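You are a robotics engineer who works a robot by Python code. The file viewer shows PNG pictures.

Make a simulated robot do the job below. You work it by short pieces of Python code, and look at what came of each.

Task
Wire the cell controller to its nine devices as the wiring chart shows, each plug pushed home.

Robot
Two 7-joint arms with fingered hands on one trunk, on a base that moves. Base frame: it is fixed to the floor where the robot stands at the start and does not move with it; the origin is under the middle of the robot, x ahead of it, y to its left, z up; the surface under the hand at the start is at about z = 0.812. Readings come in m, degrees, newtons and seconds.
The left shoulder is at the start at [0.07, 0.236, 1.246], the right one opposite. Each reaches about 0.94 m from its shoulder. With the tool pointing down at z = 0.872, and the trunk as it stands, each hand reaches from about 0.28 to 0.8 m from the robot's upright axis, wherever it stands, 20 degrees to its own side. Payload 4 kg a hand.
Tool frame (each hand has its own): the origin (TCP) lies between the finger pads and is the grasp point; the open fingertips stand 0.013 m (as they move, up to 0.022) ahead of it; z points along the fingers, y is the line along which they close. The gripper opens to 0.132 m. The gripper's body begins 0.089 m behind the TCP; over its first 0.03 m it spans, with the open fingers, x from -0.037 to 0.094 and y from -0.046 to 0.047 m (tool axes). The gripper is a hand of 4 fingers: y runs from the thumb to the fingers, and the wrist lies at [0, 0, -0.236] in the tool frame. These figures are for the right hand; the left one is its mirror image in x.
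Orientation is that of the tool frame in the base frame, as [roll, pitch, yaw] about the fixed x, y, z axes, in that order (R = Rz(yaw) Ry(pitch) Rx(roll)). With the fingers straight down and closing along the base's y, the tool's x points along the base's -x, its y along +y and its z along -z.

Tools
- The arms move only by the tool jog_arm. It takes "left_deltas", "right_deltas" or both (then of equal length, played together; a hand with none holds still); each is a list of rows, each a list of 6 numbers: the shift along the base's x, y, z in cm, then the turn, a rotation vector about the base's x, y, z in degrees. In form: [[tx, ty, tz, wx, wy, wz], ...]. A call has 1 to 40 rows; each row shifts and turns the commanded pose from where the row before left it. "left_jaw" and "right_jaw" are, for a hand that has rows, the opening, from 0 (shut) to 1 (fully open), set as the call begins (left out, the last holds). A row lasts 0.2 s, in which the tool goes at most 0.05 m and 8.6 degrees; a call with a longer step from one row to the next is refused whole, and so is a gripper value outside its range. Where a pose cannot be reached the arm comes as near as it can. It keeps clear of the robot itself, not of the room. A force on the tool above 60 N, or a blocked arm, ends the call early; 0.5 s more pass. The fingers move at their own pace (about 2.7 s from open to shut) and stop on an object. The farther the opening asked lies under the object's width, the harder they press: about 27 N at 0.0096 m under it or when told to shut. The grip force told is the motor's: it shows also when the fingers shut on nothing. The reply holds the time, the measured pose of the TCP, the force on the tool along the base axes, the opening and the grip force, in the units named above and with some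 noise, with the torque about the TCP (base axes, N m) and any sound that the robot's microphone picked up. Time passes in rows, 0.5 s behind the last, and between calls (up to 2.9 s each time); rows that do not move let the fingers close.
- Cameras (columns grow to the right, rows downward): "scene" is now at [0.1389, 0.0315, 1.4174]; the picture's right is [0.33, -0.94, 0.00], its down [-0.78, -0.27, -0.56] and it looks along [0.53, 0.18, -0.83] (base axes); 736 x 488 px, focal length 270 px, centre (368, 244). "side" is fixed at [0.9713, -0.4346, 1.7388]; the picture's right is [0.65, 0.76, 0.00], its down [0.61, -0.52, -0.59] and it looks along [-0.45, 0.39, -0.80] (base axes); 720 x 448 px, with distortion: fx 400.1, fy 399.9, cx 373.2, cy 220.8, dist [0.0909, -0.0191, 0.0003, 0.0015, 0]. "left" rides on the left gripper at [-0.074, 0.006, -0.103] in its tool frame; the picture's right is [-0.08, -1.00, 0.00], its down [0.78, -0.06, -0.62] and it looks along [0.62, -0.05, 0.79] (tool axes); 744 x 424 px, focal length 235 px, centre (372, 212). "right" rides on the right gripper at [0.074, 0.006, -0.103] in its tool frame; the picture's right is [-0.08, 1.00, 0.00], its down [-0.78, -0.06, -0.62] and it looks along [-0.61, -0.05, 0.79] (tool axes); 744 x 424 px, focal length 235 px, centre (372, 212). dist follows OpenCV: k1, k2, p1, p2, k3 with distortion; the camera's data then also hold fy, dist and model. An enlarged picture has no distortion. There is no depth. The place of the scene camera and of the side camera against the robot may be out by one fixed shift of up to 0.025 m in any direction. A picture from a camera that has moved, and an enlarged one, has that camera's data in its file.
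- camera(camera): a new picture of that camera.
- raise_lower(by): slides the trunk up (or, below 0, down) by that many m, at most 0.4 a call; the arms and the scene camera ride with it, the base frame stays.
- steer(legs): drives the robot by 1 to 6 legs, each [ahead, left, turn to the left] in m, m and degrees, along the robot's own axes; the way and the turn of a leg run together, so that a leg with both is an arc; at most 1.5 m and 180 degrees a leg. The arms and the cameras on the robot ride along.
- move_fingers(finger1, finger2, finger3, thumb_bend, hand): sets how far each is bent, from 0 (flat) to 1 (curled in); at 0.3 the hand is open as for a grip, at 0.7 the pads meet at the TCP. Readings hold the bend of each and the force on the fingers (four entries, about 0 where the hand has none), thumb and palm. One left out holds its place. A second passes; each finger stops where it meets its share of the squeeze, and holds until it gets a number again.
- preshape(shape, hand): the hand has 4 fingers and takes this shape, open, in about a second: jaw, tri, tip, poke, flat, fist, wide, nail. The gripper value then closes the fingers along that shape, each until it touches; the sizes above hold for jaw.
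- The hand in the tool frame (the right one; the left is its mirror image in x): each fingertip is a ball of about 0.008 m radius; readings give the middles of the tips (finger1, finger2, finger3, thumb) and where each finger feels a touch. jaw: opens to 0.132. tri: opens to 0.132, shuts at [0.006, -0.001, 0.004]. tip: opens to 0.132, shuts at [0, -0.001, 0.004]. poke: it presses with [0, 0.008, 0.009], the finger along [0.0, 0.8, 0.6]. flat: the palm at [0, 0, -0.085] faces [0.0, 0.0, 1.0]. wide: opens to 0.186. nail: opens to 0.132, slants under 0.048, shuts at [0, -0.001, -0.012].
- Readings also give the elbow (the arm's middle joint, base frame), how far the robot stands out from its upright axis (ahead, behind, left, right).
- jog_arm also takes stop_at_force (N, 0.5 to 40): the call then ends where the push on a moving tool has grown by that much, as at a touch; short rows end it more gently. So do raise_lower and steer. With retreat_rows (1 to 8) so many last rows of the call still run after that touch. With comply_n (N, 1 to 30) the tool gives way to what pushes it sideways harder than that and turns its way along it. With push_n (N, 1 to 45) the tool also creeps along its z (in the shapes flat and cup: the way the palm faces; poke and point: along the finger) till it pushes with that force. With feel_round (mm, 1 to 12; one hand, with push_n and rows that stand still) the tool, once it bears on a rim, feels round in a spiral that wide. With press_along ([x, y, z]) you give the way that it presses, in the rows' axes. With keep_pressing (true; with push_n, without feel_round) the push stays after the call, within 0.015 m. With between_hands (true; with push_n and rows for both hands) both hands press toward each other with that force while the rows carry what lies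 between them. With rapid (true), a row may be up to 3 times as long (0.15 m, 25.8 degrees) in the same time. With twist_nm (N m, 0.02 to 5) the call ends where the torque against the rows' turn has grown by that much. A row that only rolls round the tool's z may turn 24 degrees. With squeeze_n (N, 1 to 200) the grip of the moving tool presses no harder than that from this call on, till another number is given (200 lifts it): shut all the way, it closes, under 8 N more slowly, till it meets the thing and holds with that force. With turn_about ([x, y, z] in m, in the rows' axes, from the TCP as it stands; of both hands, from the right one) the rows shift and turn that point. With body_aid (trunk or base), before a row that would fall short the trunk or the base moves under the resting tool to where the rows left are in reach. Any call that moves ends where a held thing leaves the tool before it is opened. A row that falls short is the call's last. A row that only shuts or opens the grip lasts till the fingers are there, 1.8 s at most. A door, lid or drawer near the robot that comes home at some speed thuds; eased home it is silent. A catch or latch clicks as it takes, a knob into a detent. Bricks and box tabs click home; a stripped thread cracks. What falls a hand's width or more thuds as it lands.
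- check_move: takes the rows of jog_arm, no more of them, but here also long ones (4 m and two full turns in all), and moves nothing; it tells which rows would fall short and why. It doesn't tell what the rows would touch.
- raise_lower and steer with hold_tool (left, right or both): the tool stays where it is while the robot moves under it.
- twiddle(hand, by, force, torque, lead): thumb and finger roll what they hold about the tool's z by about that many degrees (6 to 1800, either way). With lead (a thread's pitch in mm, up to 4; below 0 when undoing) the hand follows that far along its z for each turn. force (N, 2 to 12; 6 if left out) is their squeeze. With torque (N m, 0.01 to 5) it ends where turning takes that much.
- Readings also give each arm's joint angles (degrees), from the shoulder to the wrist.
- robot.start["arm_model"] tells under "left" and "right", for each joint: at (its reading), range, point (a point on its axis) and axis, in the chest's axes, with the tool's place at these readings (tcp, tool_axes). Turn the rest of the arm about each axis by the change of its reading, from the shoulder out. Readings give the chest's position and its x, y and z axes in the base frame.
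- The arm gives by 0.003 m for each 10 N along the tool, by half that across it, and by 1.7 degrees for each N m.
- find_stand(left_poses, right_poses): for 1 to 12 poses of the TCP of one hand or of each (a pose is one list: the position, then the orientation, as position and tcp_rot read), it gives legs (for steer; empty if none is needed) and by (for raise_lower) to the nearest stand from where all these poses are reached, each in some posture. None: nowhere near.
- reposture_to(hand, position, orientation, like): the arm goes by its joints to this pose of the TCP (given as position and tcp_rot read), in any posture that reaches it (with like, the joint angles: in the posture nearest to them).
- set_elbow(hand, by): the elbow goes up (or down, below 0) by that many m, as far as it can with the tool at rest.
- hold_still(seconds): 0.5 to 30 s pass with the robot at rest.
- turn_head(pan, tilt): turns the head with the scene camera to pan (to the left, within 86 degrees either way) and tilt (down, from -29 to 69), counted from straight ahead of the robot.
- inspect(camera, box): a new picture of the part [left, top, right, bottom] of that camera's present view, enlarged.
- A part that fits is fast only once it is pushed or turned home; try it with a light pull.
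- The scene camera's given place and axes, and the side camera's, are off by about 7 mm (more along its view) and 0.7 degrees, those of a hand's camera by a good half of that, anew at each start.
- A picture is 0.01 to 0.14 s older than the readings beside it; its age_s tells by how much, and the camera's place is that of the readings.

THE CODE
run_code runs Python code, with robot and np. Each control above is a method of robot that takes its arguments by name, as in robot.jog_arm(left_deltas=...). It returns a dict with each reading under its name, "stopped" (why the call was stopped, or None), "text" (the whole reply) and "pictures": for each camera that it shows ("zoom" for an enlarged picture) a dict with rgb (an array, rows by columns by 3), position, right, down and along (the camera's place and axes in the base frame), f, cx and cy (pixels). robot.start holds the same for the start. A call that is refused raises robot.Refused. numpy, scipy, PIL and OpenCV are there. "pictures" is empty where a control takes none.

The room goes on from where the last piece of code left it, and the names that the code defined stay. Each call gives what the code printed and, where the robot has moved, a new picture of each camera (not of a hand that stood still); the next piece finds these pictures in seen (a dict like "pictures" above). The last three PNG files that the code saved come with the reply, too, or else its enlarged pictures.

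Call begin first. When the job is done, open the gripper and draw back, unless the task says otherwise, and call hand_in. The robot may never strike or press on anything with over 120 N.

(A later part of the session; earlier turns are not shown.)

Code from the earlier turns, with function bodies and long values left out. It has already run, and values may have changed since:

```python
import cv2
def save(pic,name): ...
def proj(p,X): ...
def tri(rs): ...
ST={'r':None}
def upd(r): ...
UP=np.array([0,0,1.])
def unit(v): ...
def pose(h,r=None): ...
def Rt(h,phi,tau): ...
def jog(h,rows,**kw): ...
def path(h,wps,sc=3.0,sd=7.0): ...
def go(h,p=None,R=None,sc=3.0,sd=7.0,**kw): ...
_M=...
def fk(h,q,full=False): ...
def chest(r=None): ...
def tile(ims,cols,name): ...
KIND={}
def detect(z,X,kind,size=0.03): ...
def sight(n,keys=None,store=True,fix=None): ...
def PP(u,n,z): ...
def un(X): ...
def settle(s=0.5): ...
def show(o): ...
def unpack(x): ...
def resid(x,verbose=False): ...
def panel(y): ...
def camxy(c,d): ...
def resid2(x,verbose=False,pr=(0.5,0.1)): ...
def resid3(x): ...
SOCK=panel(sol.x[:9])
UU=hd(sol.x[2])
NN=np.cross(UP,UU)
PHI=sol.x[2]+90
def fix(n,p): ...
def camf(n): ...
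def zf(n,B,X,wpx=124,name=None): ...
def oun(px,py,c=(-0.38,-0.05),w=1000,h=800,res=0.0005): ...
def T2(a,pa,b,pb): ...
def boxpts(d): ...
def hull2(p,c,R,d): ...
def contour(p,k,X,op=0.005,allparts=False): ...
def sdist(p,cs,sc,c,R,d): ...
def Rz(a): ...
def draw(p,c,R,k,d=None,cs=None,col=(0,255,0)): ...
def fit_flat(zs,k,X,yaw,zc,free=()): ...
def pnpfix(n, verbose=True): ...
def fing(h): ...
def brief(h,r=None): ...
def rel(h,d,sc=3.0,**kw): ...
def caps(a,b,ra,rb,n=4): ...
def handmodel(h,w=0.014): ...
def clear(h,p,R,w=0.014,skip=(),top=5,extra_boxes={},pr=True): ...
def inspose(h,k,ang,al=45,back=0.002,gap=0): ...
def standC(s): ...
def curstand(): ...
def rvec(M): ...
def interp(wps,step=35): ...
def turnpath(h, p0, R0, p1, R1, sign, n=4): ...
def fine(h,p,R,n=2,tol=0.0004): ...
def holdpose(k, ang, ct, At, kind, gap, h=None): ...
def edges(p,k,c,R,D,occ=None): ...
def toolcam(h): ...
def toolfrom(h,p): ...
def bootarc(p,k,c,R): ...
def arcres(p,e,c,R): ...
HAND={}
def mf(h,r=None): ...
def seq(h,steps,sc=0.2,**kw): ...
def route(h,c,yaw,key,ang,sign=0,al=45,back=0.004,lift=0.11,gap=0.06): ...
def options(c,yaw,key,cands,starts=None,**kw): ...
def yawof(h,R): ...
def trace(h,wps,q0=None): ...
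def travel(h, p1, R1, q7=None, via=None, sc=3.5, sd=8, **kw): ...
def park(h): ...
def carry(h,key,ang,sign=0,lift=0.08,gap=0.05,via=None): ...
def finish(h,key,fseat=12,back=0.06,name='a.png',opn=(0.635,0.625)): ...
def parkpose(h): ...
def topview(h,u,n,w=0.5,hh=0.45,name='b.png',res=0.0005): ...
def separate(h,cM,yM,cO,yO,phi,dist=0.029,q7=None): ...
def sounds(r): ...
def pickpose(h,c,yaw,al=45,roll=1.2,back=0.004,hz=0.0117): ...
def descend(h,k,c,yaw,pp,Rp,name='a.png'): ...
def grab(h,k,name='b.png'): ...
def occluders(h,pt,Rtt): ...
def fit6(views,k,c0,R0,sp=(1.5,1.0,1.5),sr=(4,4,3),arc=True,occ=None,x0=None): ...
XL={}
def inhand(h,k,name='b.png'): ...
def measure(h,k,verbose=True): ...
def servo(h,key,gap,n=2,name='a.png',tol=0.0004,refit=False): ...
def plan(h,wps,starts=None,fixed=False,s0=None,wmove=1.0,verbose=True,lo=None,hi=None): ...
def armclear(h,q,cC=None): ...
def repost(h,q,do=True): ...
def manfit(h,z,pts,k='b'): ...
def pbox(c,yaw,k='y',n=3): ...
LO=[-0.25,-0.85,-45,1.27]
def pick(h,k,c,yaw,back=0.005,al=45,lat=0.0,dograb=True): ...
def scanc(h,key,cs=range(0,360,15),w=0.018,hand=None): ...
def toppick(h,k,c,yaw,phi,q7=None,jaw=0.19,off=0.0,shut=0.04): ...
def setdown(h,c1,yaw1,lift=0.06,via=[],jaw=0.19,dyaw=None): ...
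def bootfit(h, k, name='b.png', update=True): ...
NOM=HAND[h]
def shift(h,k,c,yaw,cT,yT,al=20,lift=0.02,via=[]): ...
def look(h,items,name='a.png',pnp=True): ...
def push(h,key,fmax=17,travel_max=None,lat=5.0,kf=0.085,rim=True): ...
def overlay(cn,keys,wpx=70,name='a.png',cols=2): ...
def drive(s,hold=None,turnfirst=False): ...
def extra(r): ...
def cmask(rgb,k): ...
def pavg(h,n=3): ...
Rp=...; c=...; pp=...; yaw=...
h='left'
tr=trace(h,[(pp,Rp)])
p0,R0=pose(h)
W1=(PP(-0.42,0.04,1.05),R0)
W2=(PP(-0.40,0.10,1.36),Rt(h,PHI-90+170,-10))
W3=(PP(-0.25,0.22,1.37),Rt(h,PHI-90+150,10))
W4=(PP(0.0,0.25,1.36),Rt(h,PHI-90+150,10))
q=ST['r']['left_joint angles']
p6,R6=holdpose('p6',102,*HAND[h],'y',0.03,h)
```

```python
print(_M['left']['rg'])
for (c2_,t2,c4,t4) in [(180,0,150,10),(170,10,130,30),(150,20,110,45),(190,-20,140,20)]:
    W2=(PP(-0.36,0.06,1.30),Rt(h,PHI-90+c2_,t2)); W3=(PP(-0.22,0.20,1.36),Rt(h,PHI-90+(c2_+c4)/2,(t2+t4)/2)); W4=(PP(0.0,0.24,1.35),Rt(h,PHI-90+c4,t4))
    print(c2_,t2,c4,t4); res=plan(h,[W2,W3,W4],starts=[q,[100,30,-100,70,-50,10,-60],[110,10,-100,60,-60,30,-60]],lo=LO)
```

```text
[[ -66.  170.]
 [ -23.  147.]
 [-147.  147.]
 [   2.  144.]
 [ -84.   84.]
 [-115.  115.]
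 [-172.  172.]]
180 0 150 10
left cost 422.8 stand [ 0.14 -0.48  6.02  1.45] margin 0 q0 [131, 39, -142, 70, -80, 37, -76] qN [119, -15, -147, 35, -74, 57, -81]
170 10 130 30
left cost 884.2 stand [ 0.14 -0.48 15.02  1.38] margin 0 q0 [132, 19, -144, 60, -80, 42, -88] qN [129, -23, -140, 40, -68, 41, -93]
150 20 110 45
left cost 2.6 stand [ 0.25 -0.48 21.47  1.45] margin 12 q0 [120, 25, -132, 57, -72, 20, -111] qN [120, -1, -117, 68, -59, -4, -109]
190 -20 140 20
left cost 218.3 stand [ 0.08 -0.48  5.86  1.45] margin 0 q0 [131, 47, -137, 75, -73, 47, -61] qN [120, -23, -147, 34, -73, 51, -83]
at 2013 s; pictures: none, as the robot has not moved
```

```python
r=go(h,PP(-0.41,0.05,1.0),None,sc=1.5); brief(h)
r=upd(robot.raise_lower(by=0.175)); extra(r); brief(h); print(curstand())
for tg in [(PP(-0.42,0.08,1.30),Rt(h,PHI-90+150,20)),(PP(-0.42,0.15,1.35),Rt(h,PHI-90+140,35)),(PP(-0.40,0.16,1.35),Rt(h,PHI-90+125,45))]:
    tr=trace(h,[tg]); print(max(t[1] for t in tr).round(4),min(t[2] for t in tr).round(),tr[-1][0].round())
```

```text
left t 2015.9 unz [-0.41    0.0503  0.9997] rot [178.3, -44.9, -42.4] F [0.1, 0.3, -0.6] w 0.1058 g 11.3 q [104, 50, -122, 82, -34, 44, -32]
left t 2018.7 unz [-0.4089  0.0517  1.1741] rot [178.3, -44.9, -42.4] F [-0.2, 0.1, -1.0] w 0.1058 g 11.1 q [106, 50, -124, 82, -32, 44, -31]
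[-0.0207 -0.4803 17.8618  1.4438]
0.0 13.0 [ 130.   14. -134.   82.  -69.   23.  -78.]
0.0 14.0 [ 130.    8. -133.   76.  -68.   12.  -87.]
0.0 20.0 [ 130.   17. -127.   90.  -64.   -7.  -93.]
at 2019 s; pictures: scene, right, left, side
```

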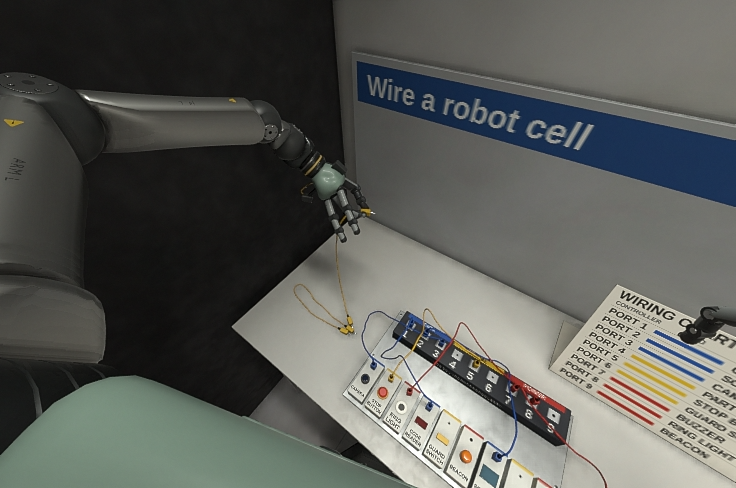

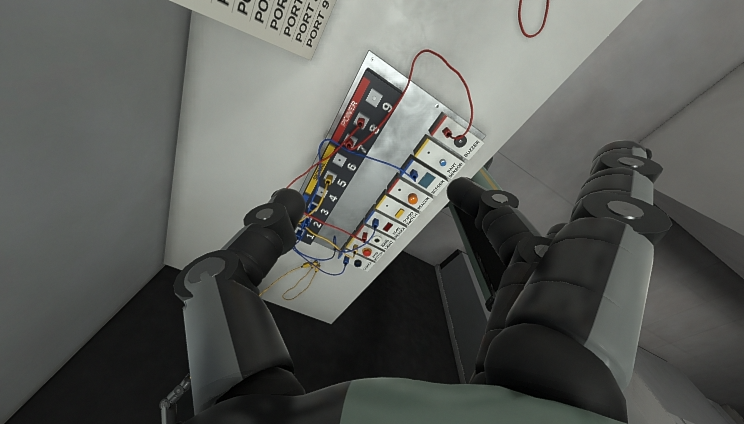

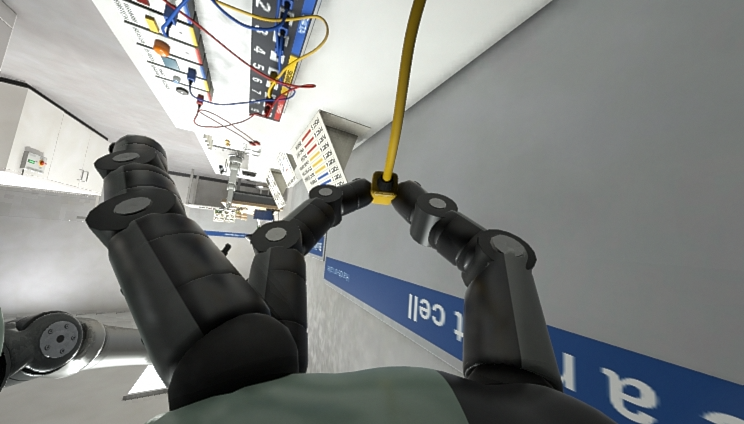

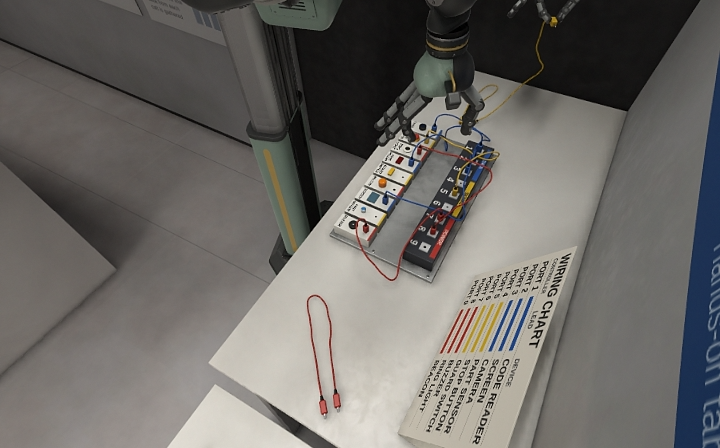

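```python
W=[(PP(-0.41,0.07,1.27),Rt(h,PHI-90+175,-5)),(PP(-0.38,0.16,1.355),Rt(h,PHI-90+125,40))]
tr=trace(h,W); c_,C_=chest()
for qq,e,m in tr:
    P=fk(h,qq,True)[2]; print(qq.round(),round(e,4),un(c_+C_@P[3]),un(c_+C_@P[4]))
if min(un(c_+C_@fk(h,t[0],True)[2][3])[0] for t in tr)>-0.60:
    r=jog(h,path(h,W,sc=1.2,sd=4)); settle(1); brief(h); print(un(np.array(ST['r']['left_elbow'])))
```

```text
[ 103.   50. -120.   81.  -36.   44.  -34.] 0.0 [-0.5734 -0.3334  1.4844] [-0.56   -0.0636  1.4037]
[ 112.   40. -124.   77.  -50.   45.  -44.] 0.0 [-0.5391 -0.2936  1.5325] [-0.5137 -0.019   1.4737]
[ 118.   28. -129.   72.  -60.   46.  -55.] 0.0 [-0.4886 -0.2576  1.5774] [-0.4531  0.0176  1.5274]
[ 124.   16. -137.   67.  -67.   48.  -65.] 0.0 [-0.4269 -0.2308  1.6133] [-0.385   0.0433  1.5627]
[ 127.   13. -136.   71.  -66.   38.  -71.] 0.0 [-0.4068 -0.2324  1.6328] [-0.3396  0.0366  1.5813]
[ 130.   12. -134.   76.  -65.   27.  -77.] 0.0 [-0.3944 -0.2369  1.6473] [-0.3026  0.0239  1.5921]
[ 131.   11. -131.   81.  -64.   15.  -84.] 0.0 [-0.3899 -0.2425  1.6569] [-0.2762  0.0081  1.5958]
[ 132.   12. -129.   86.  -62.    3.  -93.] 0.0 [-0.3938 -0.2482  1.6609] [-0.2622 -0.0081  1.5937]
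left t 2028.1 unz [-0.3809  0.1591  1.356 ] rot [-179.6, 39.9, -123.5] F [0.2, -0.5, 0.7] w 0.1059 g 10.8 q [133, 13, -130, 88, -61, 3, -92]
[-0.3944 -0.2558  1.667 ]
at 2028 s; pictures: scene, left, side
```

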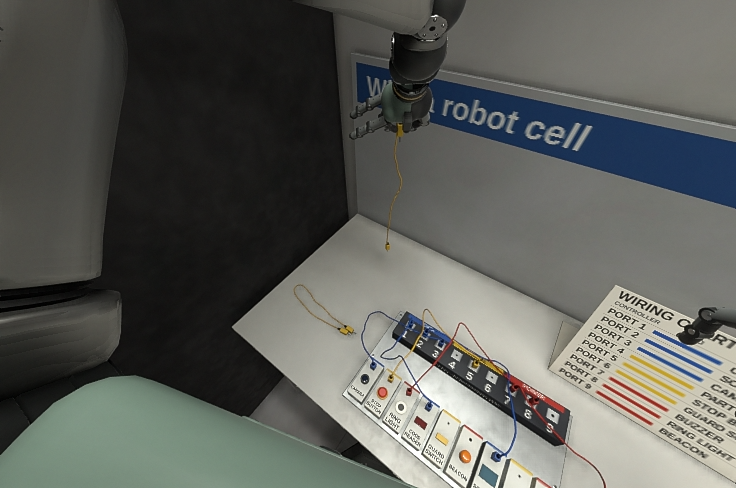

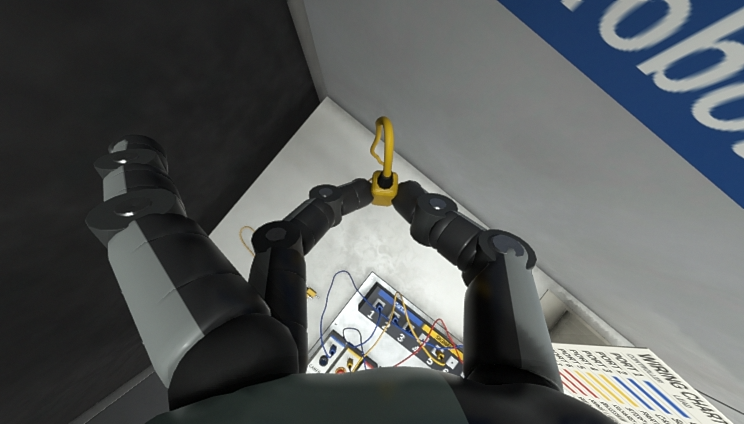

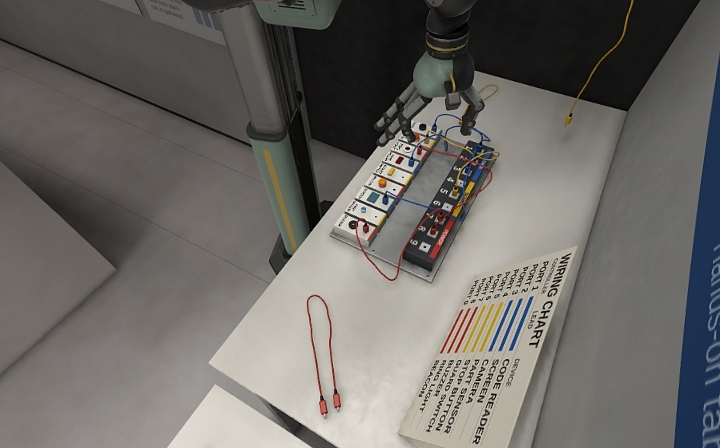

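```python
S=camf('scene'); D=camf('side')
X=tri([(S,388,246),(D,568,120)]) if False else None
def tri2(obs):
    A=np.zeros((3,3)); b=np.zeros(3)
    for B,u,v in obs:
        d=unit(B['along']+(u-B['cx'])/B['f']*B['right']+(v-B['cy'])/B['f']*B['down']); M=np.eye(3)-np.outer(d,d); A+=M; b+=M@B['position']
    return np.linalg.solve(A,b)
print(un(tri2([(S,388,246),(D,568,120)])))
r=go(h,PP(-0.36,0.195,1.355),Rt(h,PHI-90+115,45),sc=0.8,sd=3); brief(h)
drive([0.24,-0.485,20,1.445]); settle(2); brief(h)
```

```text
[-0.4203  0.2234  0.897 ]
left t 2033.4 unz [-0.3607  0.1948  1.3544] rot [179.4, 45.2, -133.8] F [0.0, 0.1, -1.0] w 0.1059 g 10.4 q [128, 15, -125, 86, -58, -6, -102]
stand [ 0.2397 -0.4846 20.2112  1.446 ]
left t 2038.6 unz [-0.1299  0.1756  1.3525] rot [179.8, 45.1, -131.2] F [0.0, 0.7, -0.3] w 0.1059 g 11.0 q [128, 15, -125, 86, -58, -6, -102]
at 2039 s; pictures: scene, right, left, side
```

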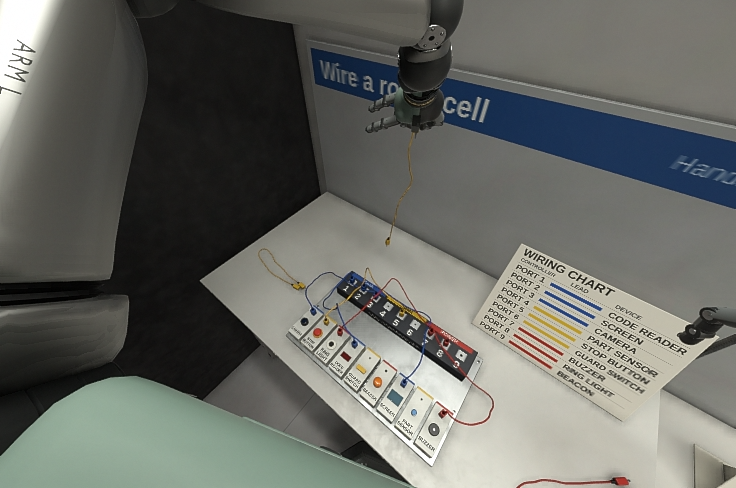

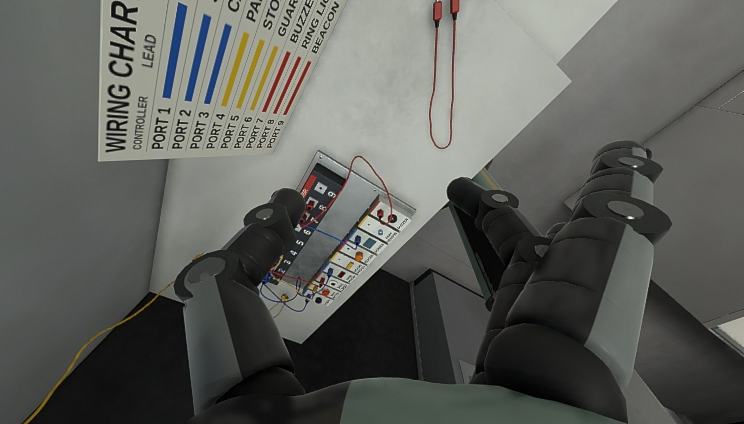

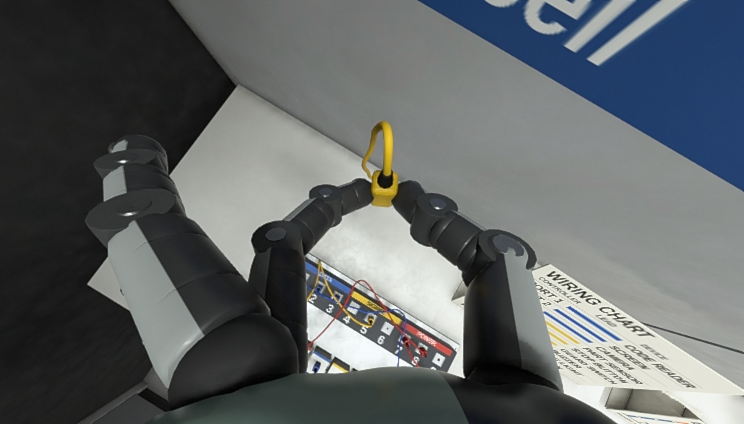

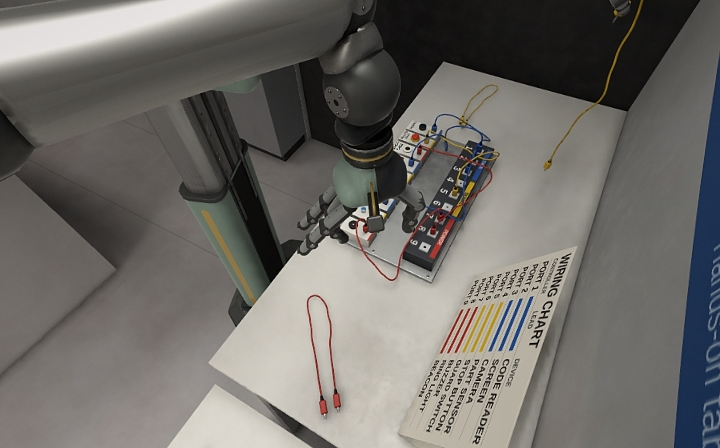

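```python
Rh=Rt(h,PHI-90+108,45)
W=[(PP(0.01,0.215,1.32),Rh)]
print([(round(e,4),m.round()) for qq,e,m in trace(h,W)])
r=jog(h,path(h,W,sc=0.8,sd=3)); settle(2); brief(h)
save(camf('side'),'a.png')
W=[(PP(0.01,0.215,1.28),Rh),(PP(0.02,0.15,1.255),Rh),(PP(0.035,0.07,1.21),Rh),(PP(0.05,0.0,1.15),Rh)]
print([(round(e,4),m.round()) for qq,e,m in trace(h,W)])
r=jog(h,path(h,W,sc=0.8,sd=3)); settle(1); brief(h)
```

```text
[(np.float64(0.0), np.float64(24.0)), (np.float64(0.0), np.float64(25.0))]
left t 2048.2 unz [0.0121 0.2152 1.3215] rot [-179.8, 44.8, -140.2] F [0.0, -0.4, -0.2] w 0.1059 g 10.8 q [122, 1, -120, 79, -56, -6, -102]
[(np.float64(0.0), np.float64(25.0)), (np.float64(0.0), np.float64(26.0)), (np.float64(0.0), np.float64(22.0)), (np.float64(0.0), np.float64(17.0)), (np.float64(0.0), np.float64(12.0))]
left t 2058.3 unz [ 0.0495 -0.0014  1.1512] rot [179.9, 45.2, -140.8] F [-0.3, 0.5, 0.1] w 0.1059 g 10.9 q [115, -1, -125, 123, -70, -36, -58]
at 2058 s; pictures: scene, left, side, a.png
```

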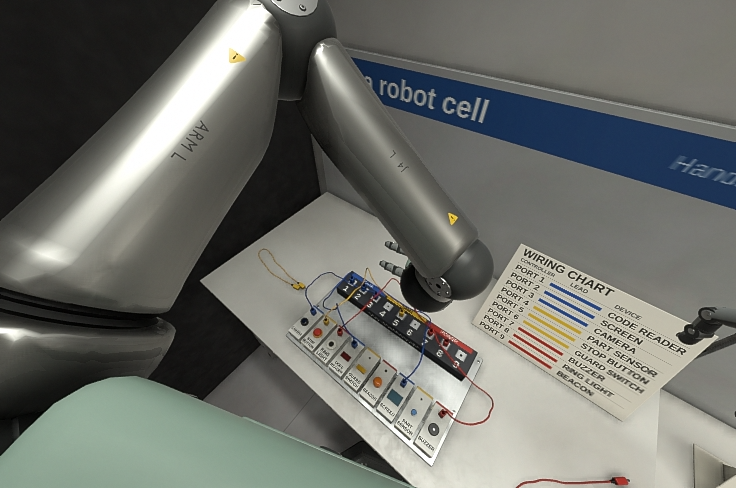

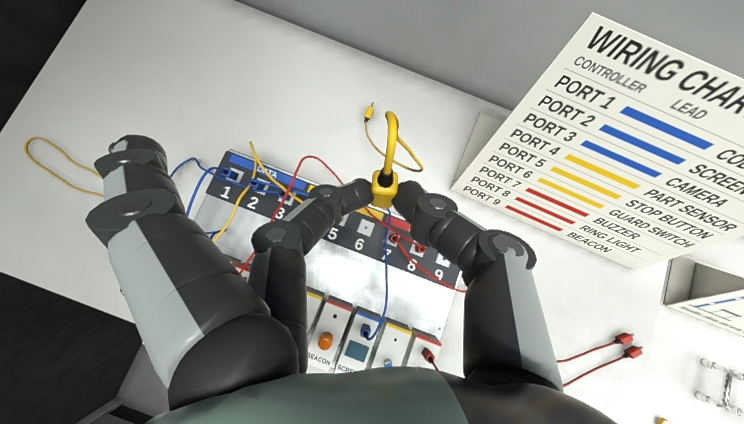

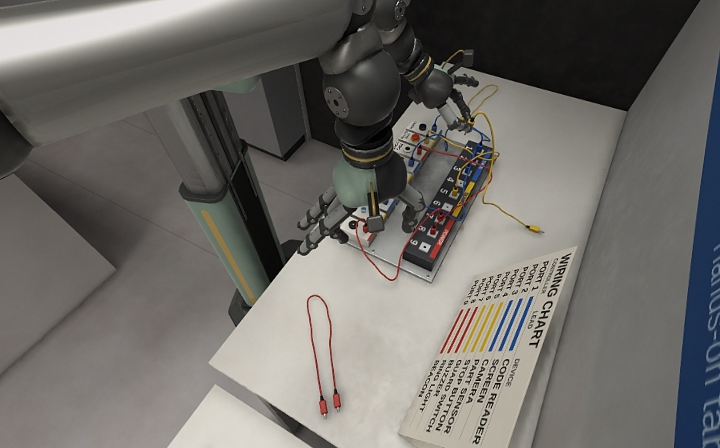

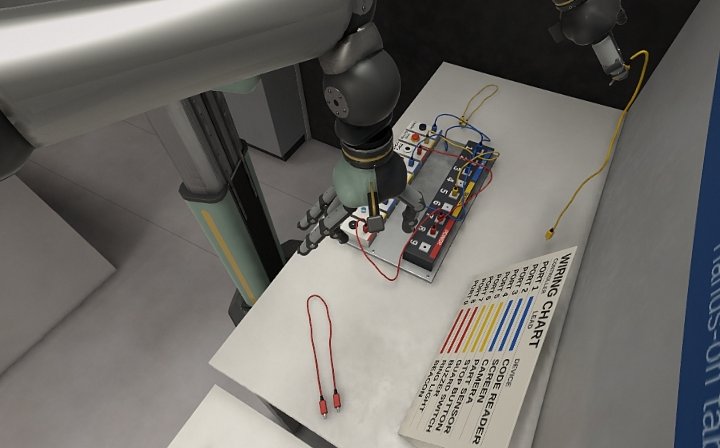

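```python
p6,R6=holdpose('p6',99,*HAND[h],'y',0.03,h)
res=plan(h,[(p6+UP*0.15,R6),(p6-UP*0.03,R6)],starts=[ST['r']['left_joint angles']],lo=[-0.25,-0.85,-45,1.33])
s=res[0][1]; drive(s,hold='left'); brief(h)
r=go(h,p6+UP*0.08,R6,sc=1.2,sd=4); settle(1); brief(h)
```

```text
left cost 0.3 stand [ 0.28 -0.62 26.22  1.34] margin 28 q0 [96, 12, -107, 95, -53, -36, -123] qN [79, 8, -119, 80, -27, -41, -140]
stand [ 0.2819 -0.6208 26.2023  1.3405]
left t 2065.1 unz [ 0.0504 -0.0007  1.1517] rot [179.8, 44.9, -140.9] F [-0.5, -0.2, 0.4] w 0.1059 g 11.1 q [121, 0, -120, 95, -55, -16, -94]
left t 2069.4 unz [ 0.0483 -0.0077  0.9873] rot [177.7, 45.3, -152.8] F [0.4, 0.5, -0.4] w 0.1059 g 10.9 q [102, 3, -128, 93, -37, -33, -114]
at 2069 s; pictures: scene, right, left, side
```

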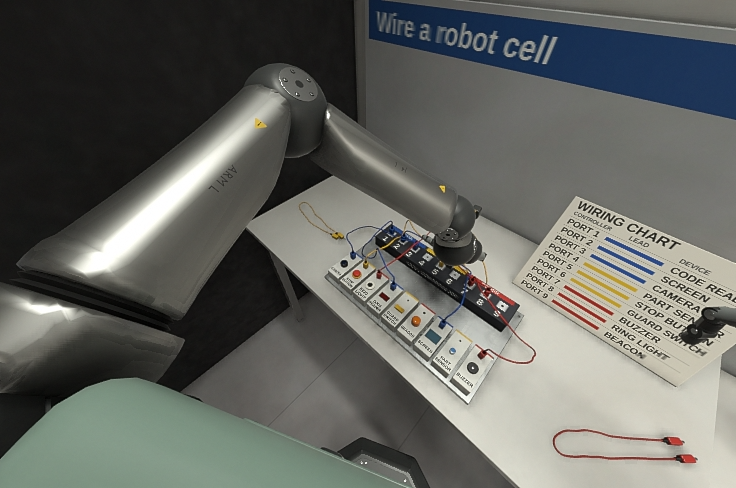

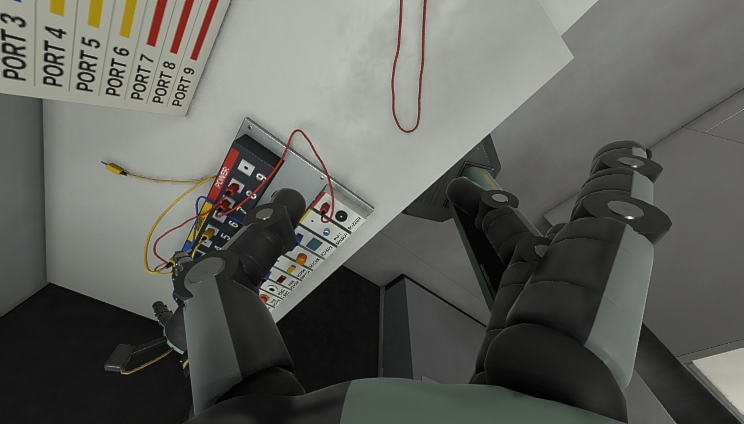

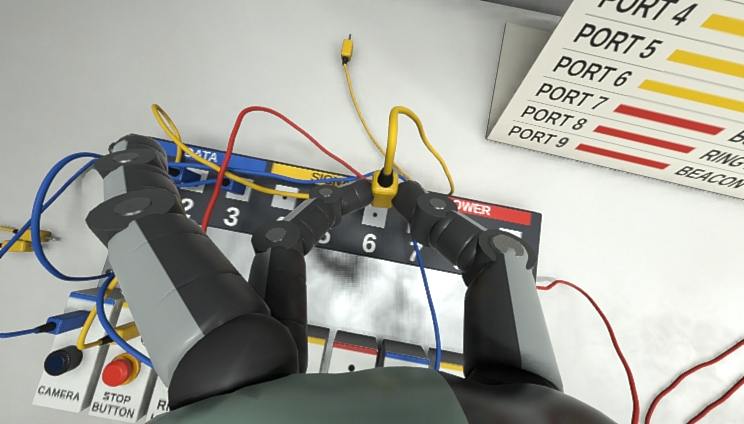

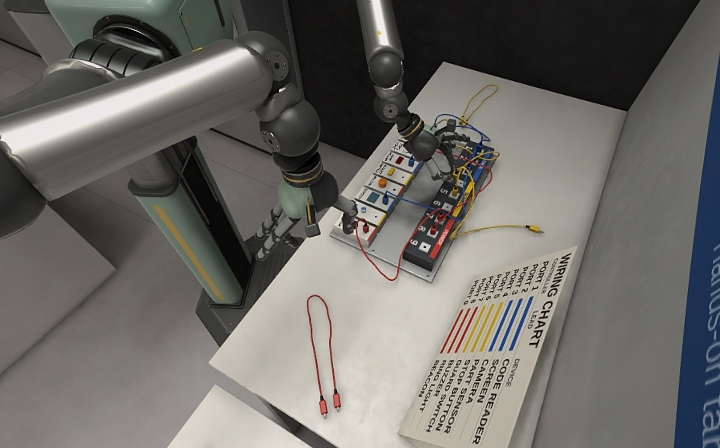

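```python
r=go(h,p6+UP*0.035,R6,sc=1,sd=4,stop_at_force=4); settle(1); brief(h)
XL[h]=None; m_=measure(h,'y'); print(m_[4].round(2)); bootfit(h,'y')
B=camf(h); save(zf(h,B,SOCK['p6']+UP*0.02,330),'a.png')
B=camf('right'); save(zf('right',B,SOCK['p6']+UP*0.03,130),'c.png')
scanc(h,'p6',range(90,112,3))
```

```text
left t 2072.5 unz [ 0.0518 -0.0056  0.944 ] rot [177.8, 45.4, -152.8] F [0.4, -0.1, -0.1] w 0.1059 g 10.8 q [94, 3, -128, 88, -33, -37, -120]
pnp left 3 shift(u,n,z) mm [-0.21  0.07 -0.14] rot [0.06 0.02 0.03]
[ -0.24   0.28   0.85   0.25 -10.6    1.1 ]
boot [-0.04  0.01 -0.04 -0.16 -0.63  0.32] axis [ 0.834 -0.043  0.55 ] n 70
p6 90:plug_p5/fing 1 | 93:plug_p5/fing 3 | 96:plug_p7/thumb 5 | 99:plug_p7/thumb 3 | 102:plug_p7/thumb 1 | 105:plug_p7/thumb -0 | 108:plug_p7/thumb -2 | 111:plug_p7/thumb -4
at 2073 s; pictures: scene, left, side, b.png, a.png, c.png
```

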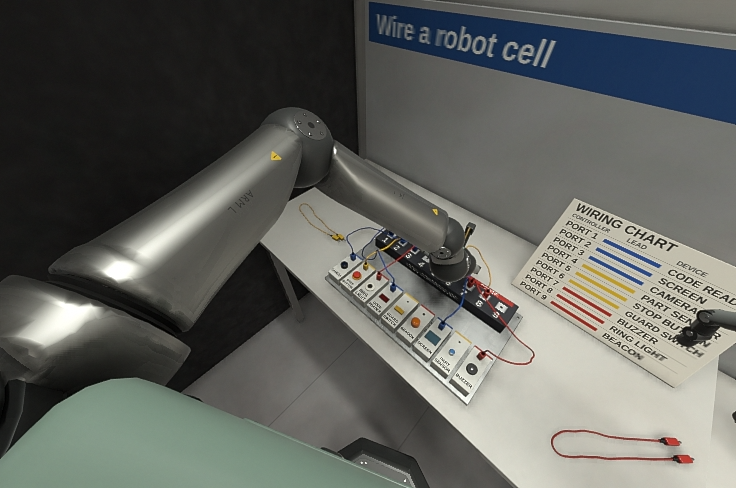

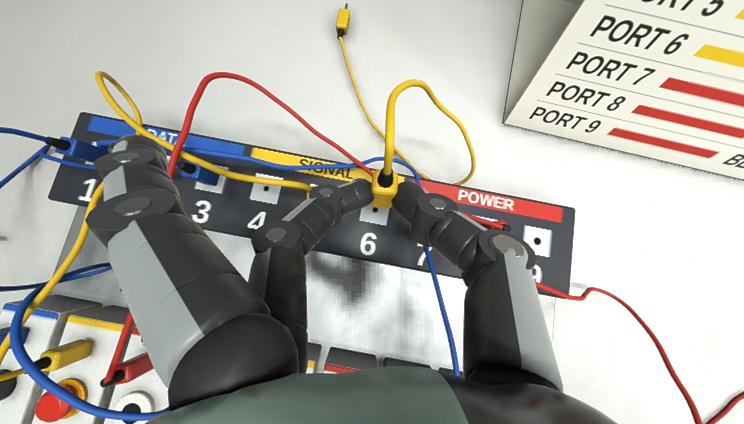

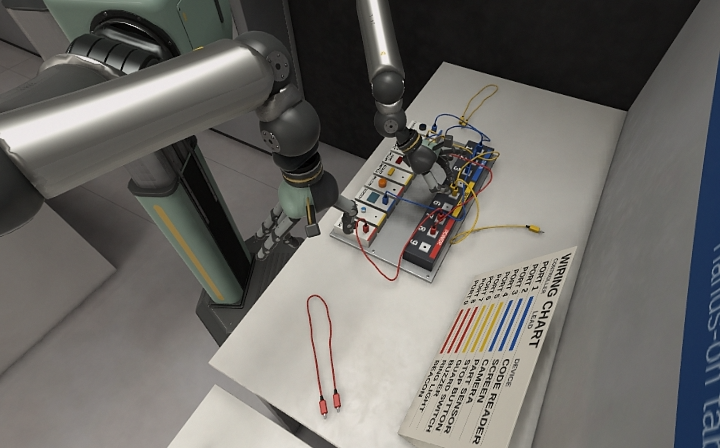

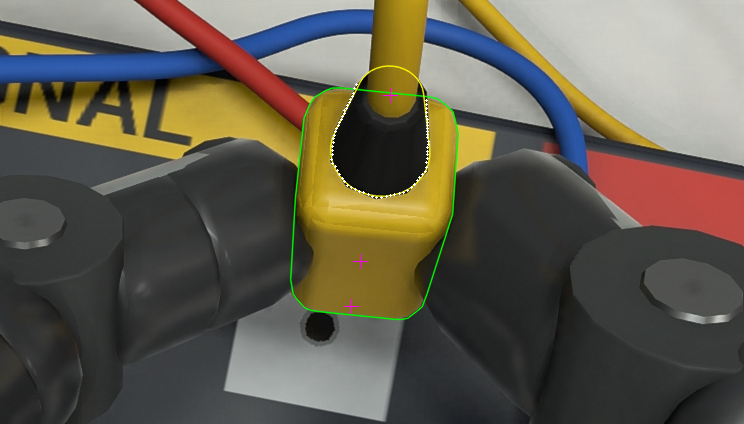

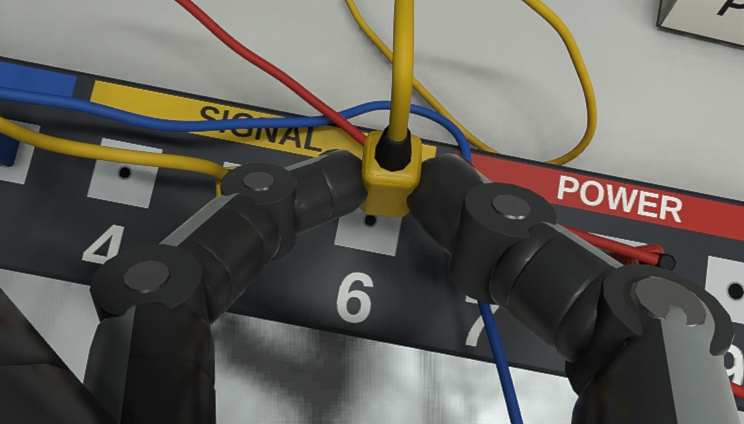

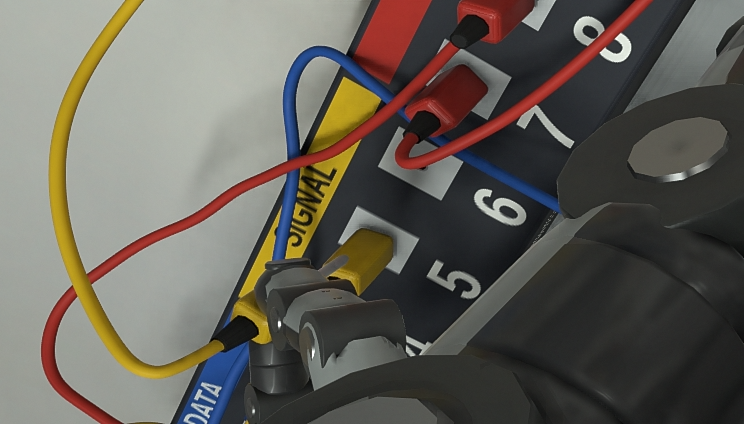

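```python
p6,R6=holdpose('p6',97,*HAND[h],'y',0.0,h); clear(h,p6,R6,0.018,skip=('p6',),top=8)
print([(round(e,4),m.round()) for qq,e,m in trace(h,[(p6+UP*0.05,R6),(p6,R6)])])
r=go(h,p6+UP*0.045,R6,sc=0.7,sd=3,stop_at_force=4); settle(1); brief(h)
bootfit(h,'y')
def crosscheck(h,cn,k,name='c.png',wpx=90):
    ap,_=pnpfix(h,False); B=ap(camf(h)); pt,Rtt=toolfrom(h,B); ct,At=HAND[h]; c=pt+Rtt@ct; Rw=Rtt@At
    ap2,_=pnpfix(cn); B2=ap2(camf(cn)); z=ap2(zf(cn,B2,c+Rw[:,0]*0.008,wpx)); save({'rgb':draw(z,c,Rw,k)},name)
crosscheck(h,'right','y')
```

```text
clear: ctrl/outer 2.3, plug_p7/thumb 4.1, plug_p7/ttip 4.6, plug_p5/fing 5.9, ctrl/ttip 6.9, plug_p5/ftip 6.9, ctrl/ftip 9.1, tail_p7/thumb 9.7
[(np.float64(0.0), np.float64(23.0)), (np.float64(0.0), np.float64(15.0)), (np.float64(0.0), np.float64(12.0))]
left t 2075.1 unz [ 0.0479 -0.0087  0.9211] rot [175.6, 56.4, -157.2] F [0.5, -0.4, 0.4] w 0.1059 g 10.7 q [88, 5, -134, 89, -12, -50, -135]
boot [ 0.11  0.05 -0.11 -0.09  0.17  0.08] axis [ 0.833 -0.044  0.552] n 71
pnp right 2 shift(u,n,z) mm [0.62 0.17 0.45] rot [-0.01  0.01 -0.02]
at 2075 s; pictures: scene, left, side, b.png, c.png
```

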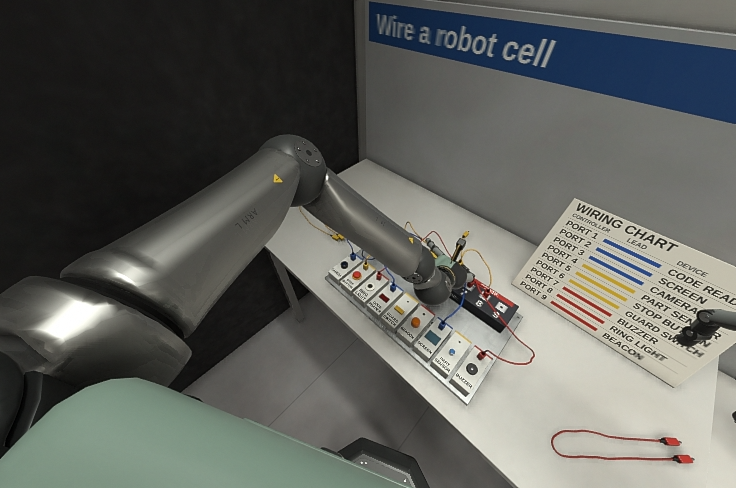

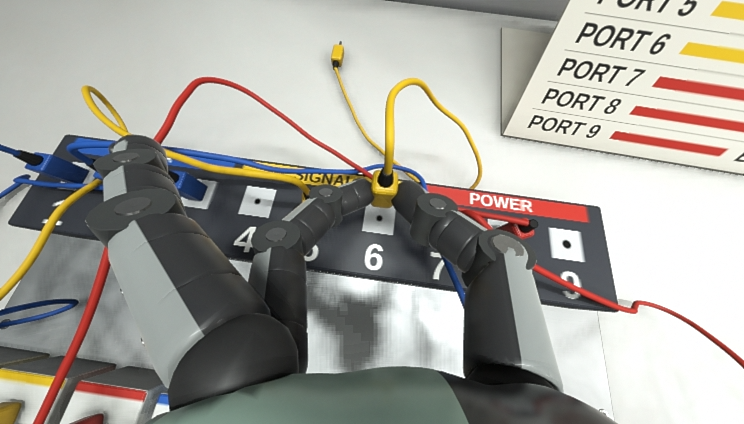

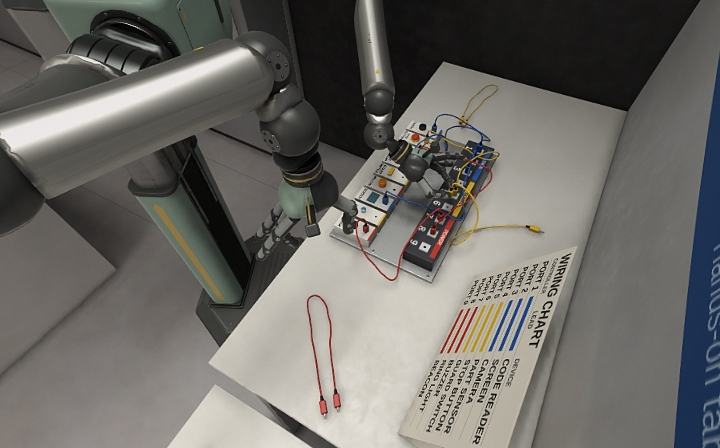

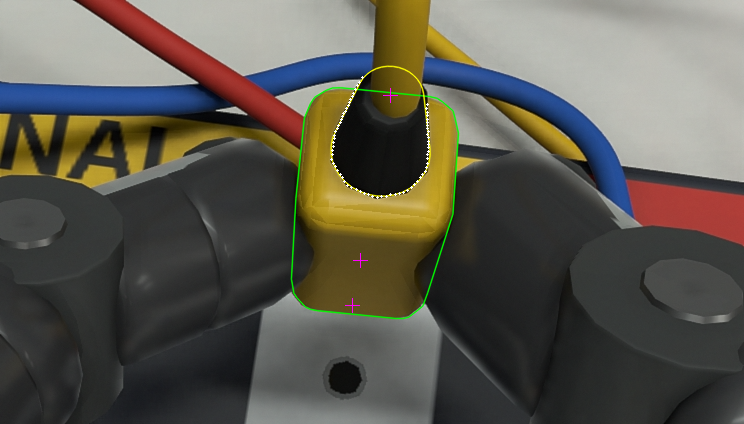

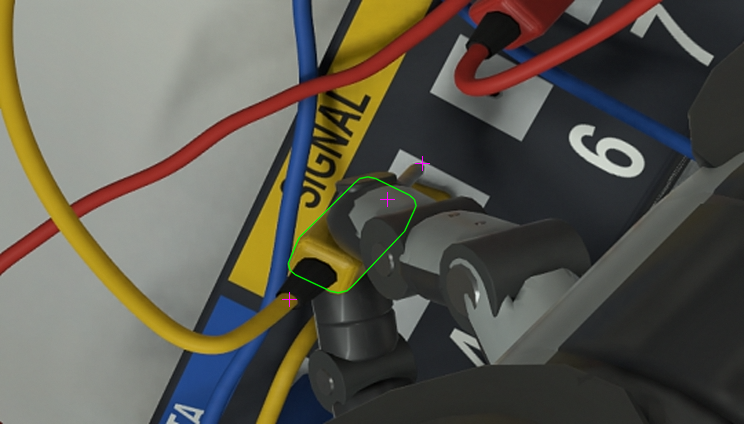

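```python
r=go(h,p6+UP*0.028,R6,sc=0.4,sd=3,stop_at_force=3); settle(0.5); bootfit(h,'y')
e=servo(h,'p6',0.004,n=3); print(mf(h).round(1)); fing(h); bootfit(h,'y',update=False)
crosscheck(h,'right','y')
```

```text
boot [ 0.01 -0.05  0.   -0.42 -0.03 -0.21] axis [ 0.833 -0.04   0.552] n 70
pnp left 3 shift(u,n,z) mm [ 0.52 -0.7  -0.19] rot [0.05 0.04 0.04]
pts 3 fit [0. 0. 0. 0. 0. 0.] tip err mm [ 1.18  0.43 13.29] tilt u,n [-0.2 -0.1] twist 0
pts 2 fit [0. 0. 0. 0. 0. 0.] tip err mm [0.37 0.88 4.7 ] tilt u,n [0.1 0.2] twist 0
pts 2 fit [0. 0. 0. 0. 0. 0.] tip err mm [-1.21 -0.15  4.09] tilt u,n [-0.2 -0.2] twist 0
pts 2 fit [0. 0. 0. 0. 0. 0.] tip err mm [ 0.75 -0.69  3.75] tilt u,n [0.1 0.1] twist 0
[ 0.1  0.2 -0.4]
fingers w 0.1059 g 10.6 [[-0.0229, 0.103, -0.0132], [0.0005, 0.0113, 0.0046], [0.0228, 0.1029, -0.013], [0.0004, -0.0147, 0.0029]] [0.01, 0.69, 0.0, 0.66] [0.0, 10.7, 0.0, 0.0, 10.7, 0.0]
boot [-0.03  0.    0.04 -0.04 -0.15  0.05] axis [ 0.834 -0.041  0.55 ] n 70
pnp right 3 shift(u,n,z) mm [0.7  0.82 0.22] rot [-0.01  0.06  0.03]
at 2081 s; pictures: scene, left, side, a.png, b.png, c.png
```

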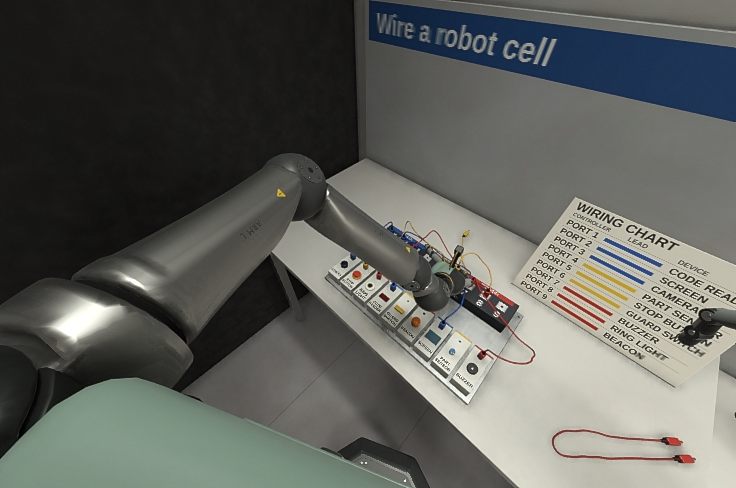

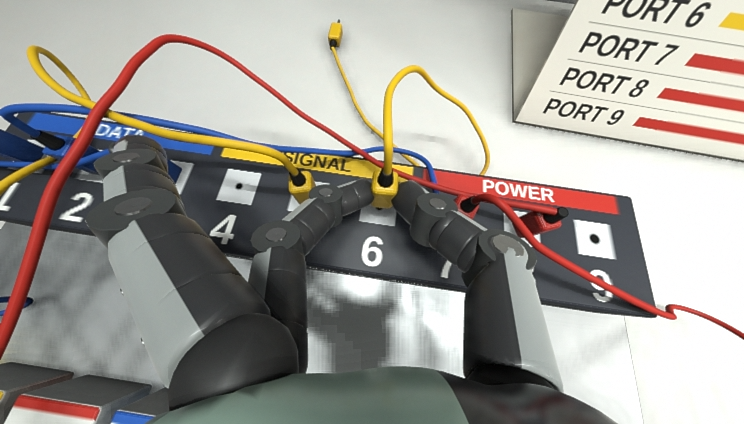

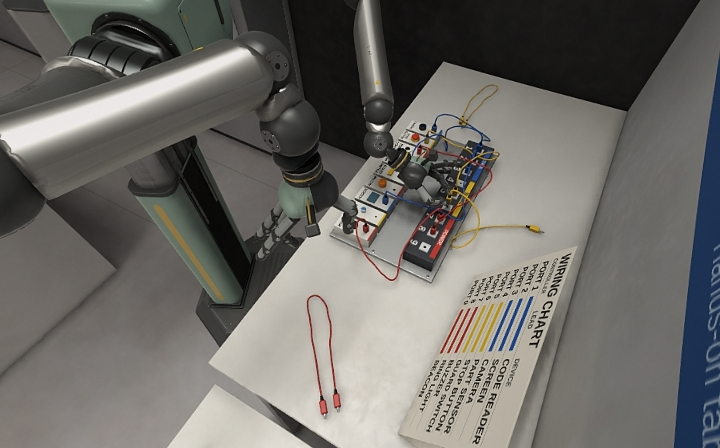

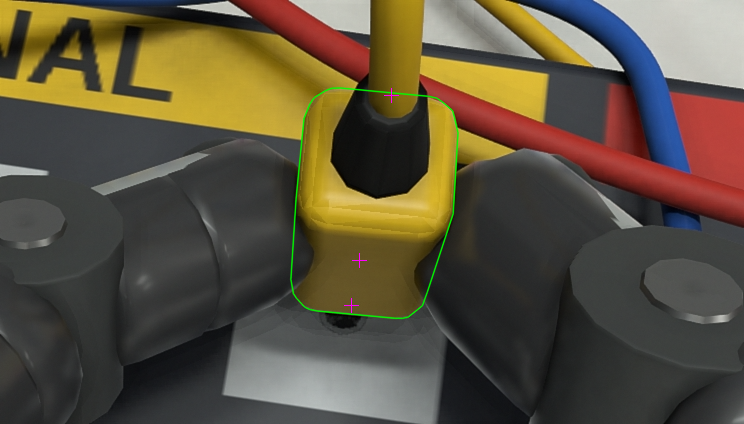

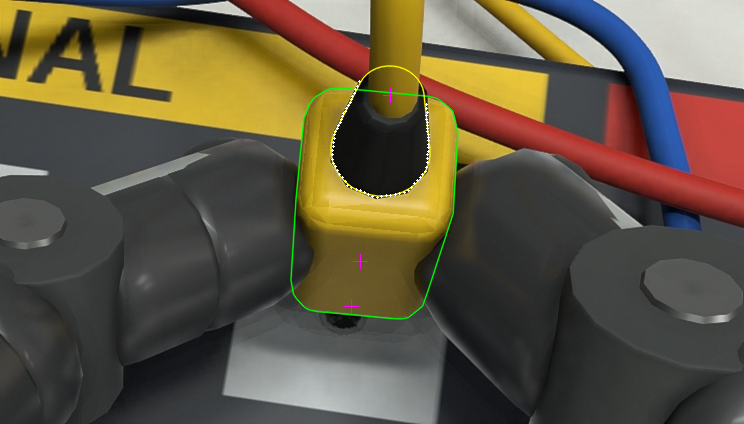

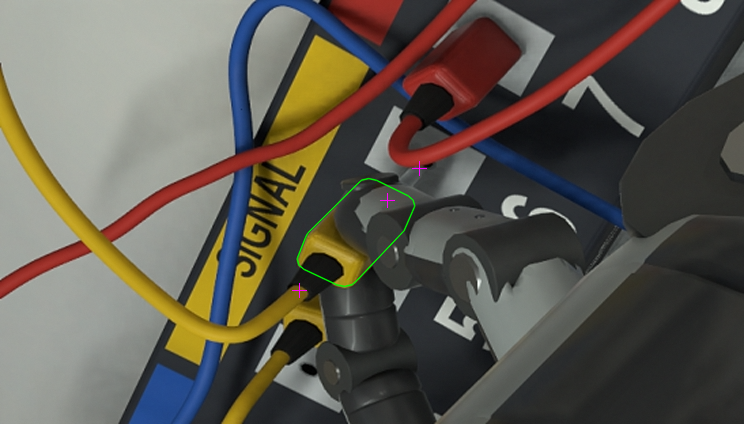

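```python
def holeoff(h,key,name='b.png'):
    # draw the pin's axis carried on to the socket plane, to compare with the hole in the picture
    k=KIND[key]; B=camf(h); pt,Rtt=toolfrom(h,B); ct,At=HAND[h]; c=pt+Rtt@ct; Rw=Rtt@At; a=Rw[:,0]
    X=c+a*((SOCK[key][2]-c[2])/a[2]); z=zf(h,B,X,80); im=draw(z,c,Rw,k)
    th=np.radians(np.arange(0,360,10)); 
    for rr in (0.002,):
        uv=proj(z,X+rr*(np.outer(np.cos(th),UU)+np.outer(np.sin(th),NN))); cv2.polylines(im,[((uv-0.5)*16).astype(np.int32)],True,(0,255,255),1,cv2.LINE_AA,4)
    save({'rgb':im},name); print('axis at socket plane (no pnp) mm',((un(X)-un(SOCK[key]))*1000).round(2)); return z,X
r=rel(h,-UU*0.0006+NN*0.0002); settle(); z_,X_=holeoff(h,'p6')
```

```text
axis at socket plane (no pnp) mm [0.7  1.61 0.  ]
at 2082 s; pictures: scene, side, b.png
```

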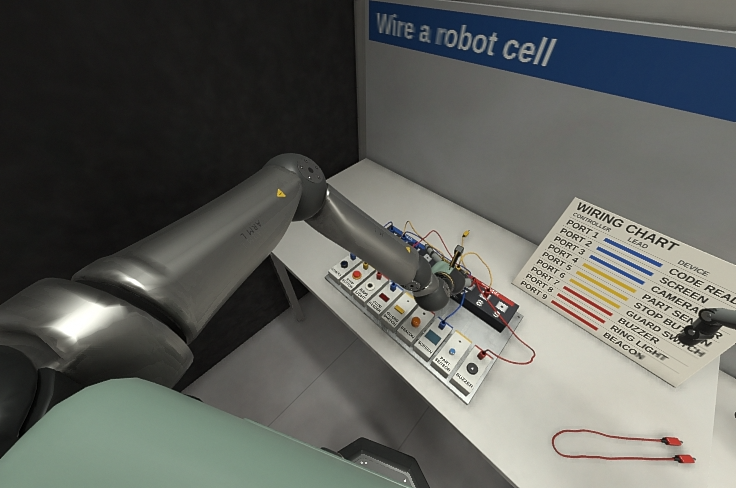

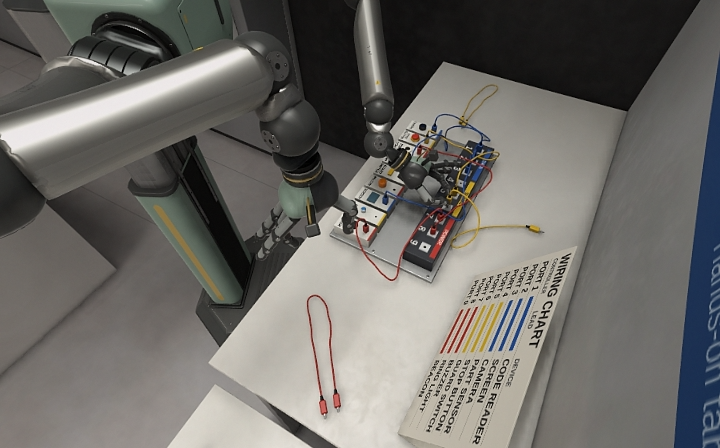

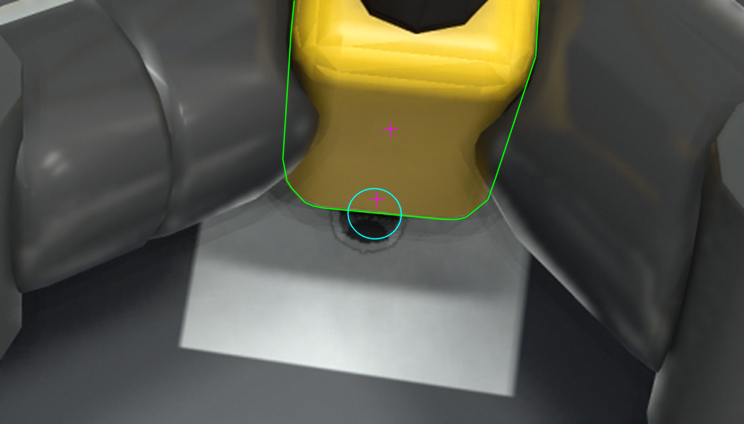

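```python
r=rel(h,-UU*0.0004-NN*0.0004); snap=push(h,'p6'); print(snap); brief(h)
B=camf(h); save(zf(h,B,SOCK['p6']+UP*0.02,124),'a.png'); crosscheck(h,'right','y')
```

```text
>> heard: snap
2.0/1.3:(r0.2,f-0.4,0.1) 4.0/3.8:(r0.3,f0.1,-0.1) 6.0/4.7:(r0.0,f0.5,-0.2) 8.0/7.1:(r0.8,f0.1,0.8) 10.0/8.9:(r0.1,f-0.2,2.9) 11.3/9.8:(r0.2,f-0.7,4.4) 12.6/11.4:(r0.6,f-0.2,3.1) 13.9/12.9:(r0.3,f-0.4,4.6) 15.2/12.4:(r-0.4,f-1.2,5.9) 16.5/12.8:(r-0.0,f-1.2,6.5) 17.8/13.7:(r0.4,f-1.1,8.5) 19.1/13.4:(r-0.1,f-1.6,9.6) 20.4/16.7:(r-0.3,f-1.9,10.9) 21.7/18.7:(r-0.1,f-1.3,8.6)
fingers w 0.1057 g 12.3 [[-0.0229, 0.103, -0.0132], [0.0, 0.0115, 0.0036], [0.0228, 0.1029, -0.013], [0.0005, -0.0145, 0.0016]] [0.01, 0.69, 0.0, 0.66] [0.0, 12.2, 0.0, 0.1, 12.3, 0.0]
True
left t 2099.2 unz [ 0.0486 -0.0083  0.8749] rot [176.4, 56.8, -155.9] F [-0.9, -1.3, 9.3] w 0.1057 g 12.3 q [82, 4, -135, 83, -6, -50, -140]
pnp right 3 shift(u,n,z) mm [ 1.95  0.97 -0.02] rot [-0.01 -0.05 -0.02]
at 2099 s; pictures: scene, left, side, a.png, c.png
```

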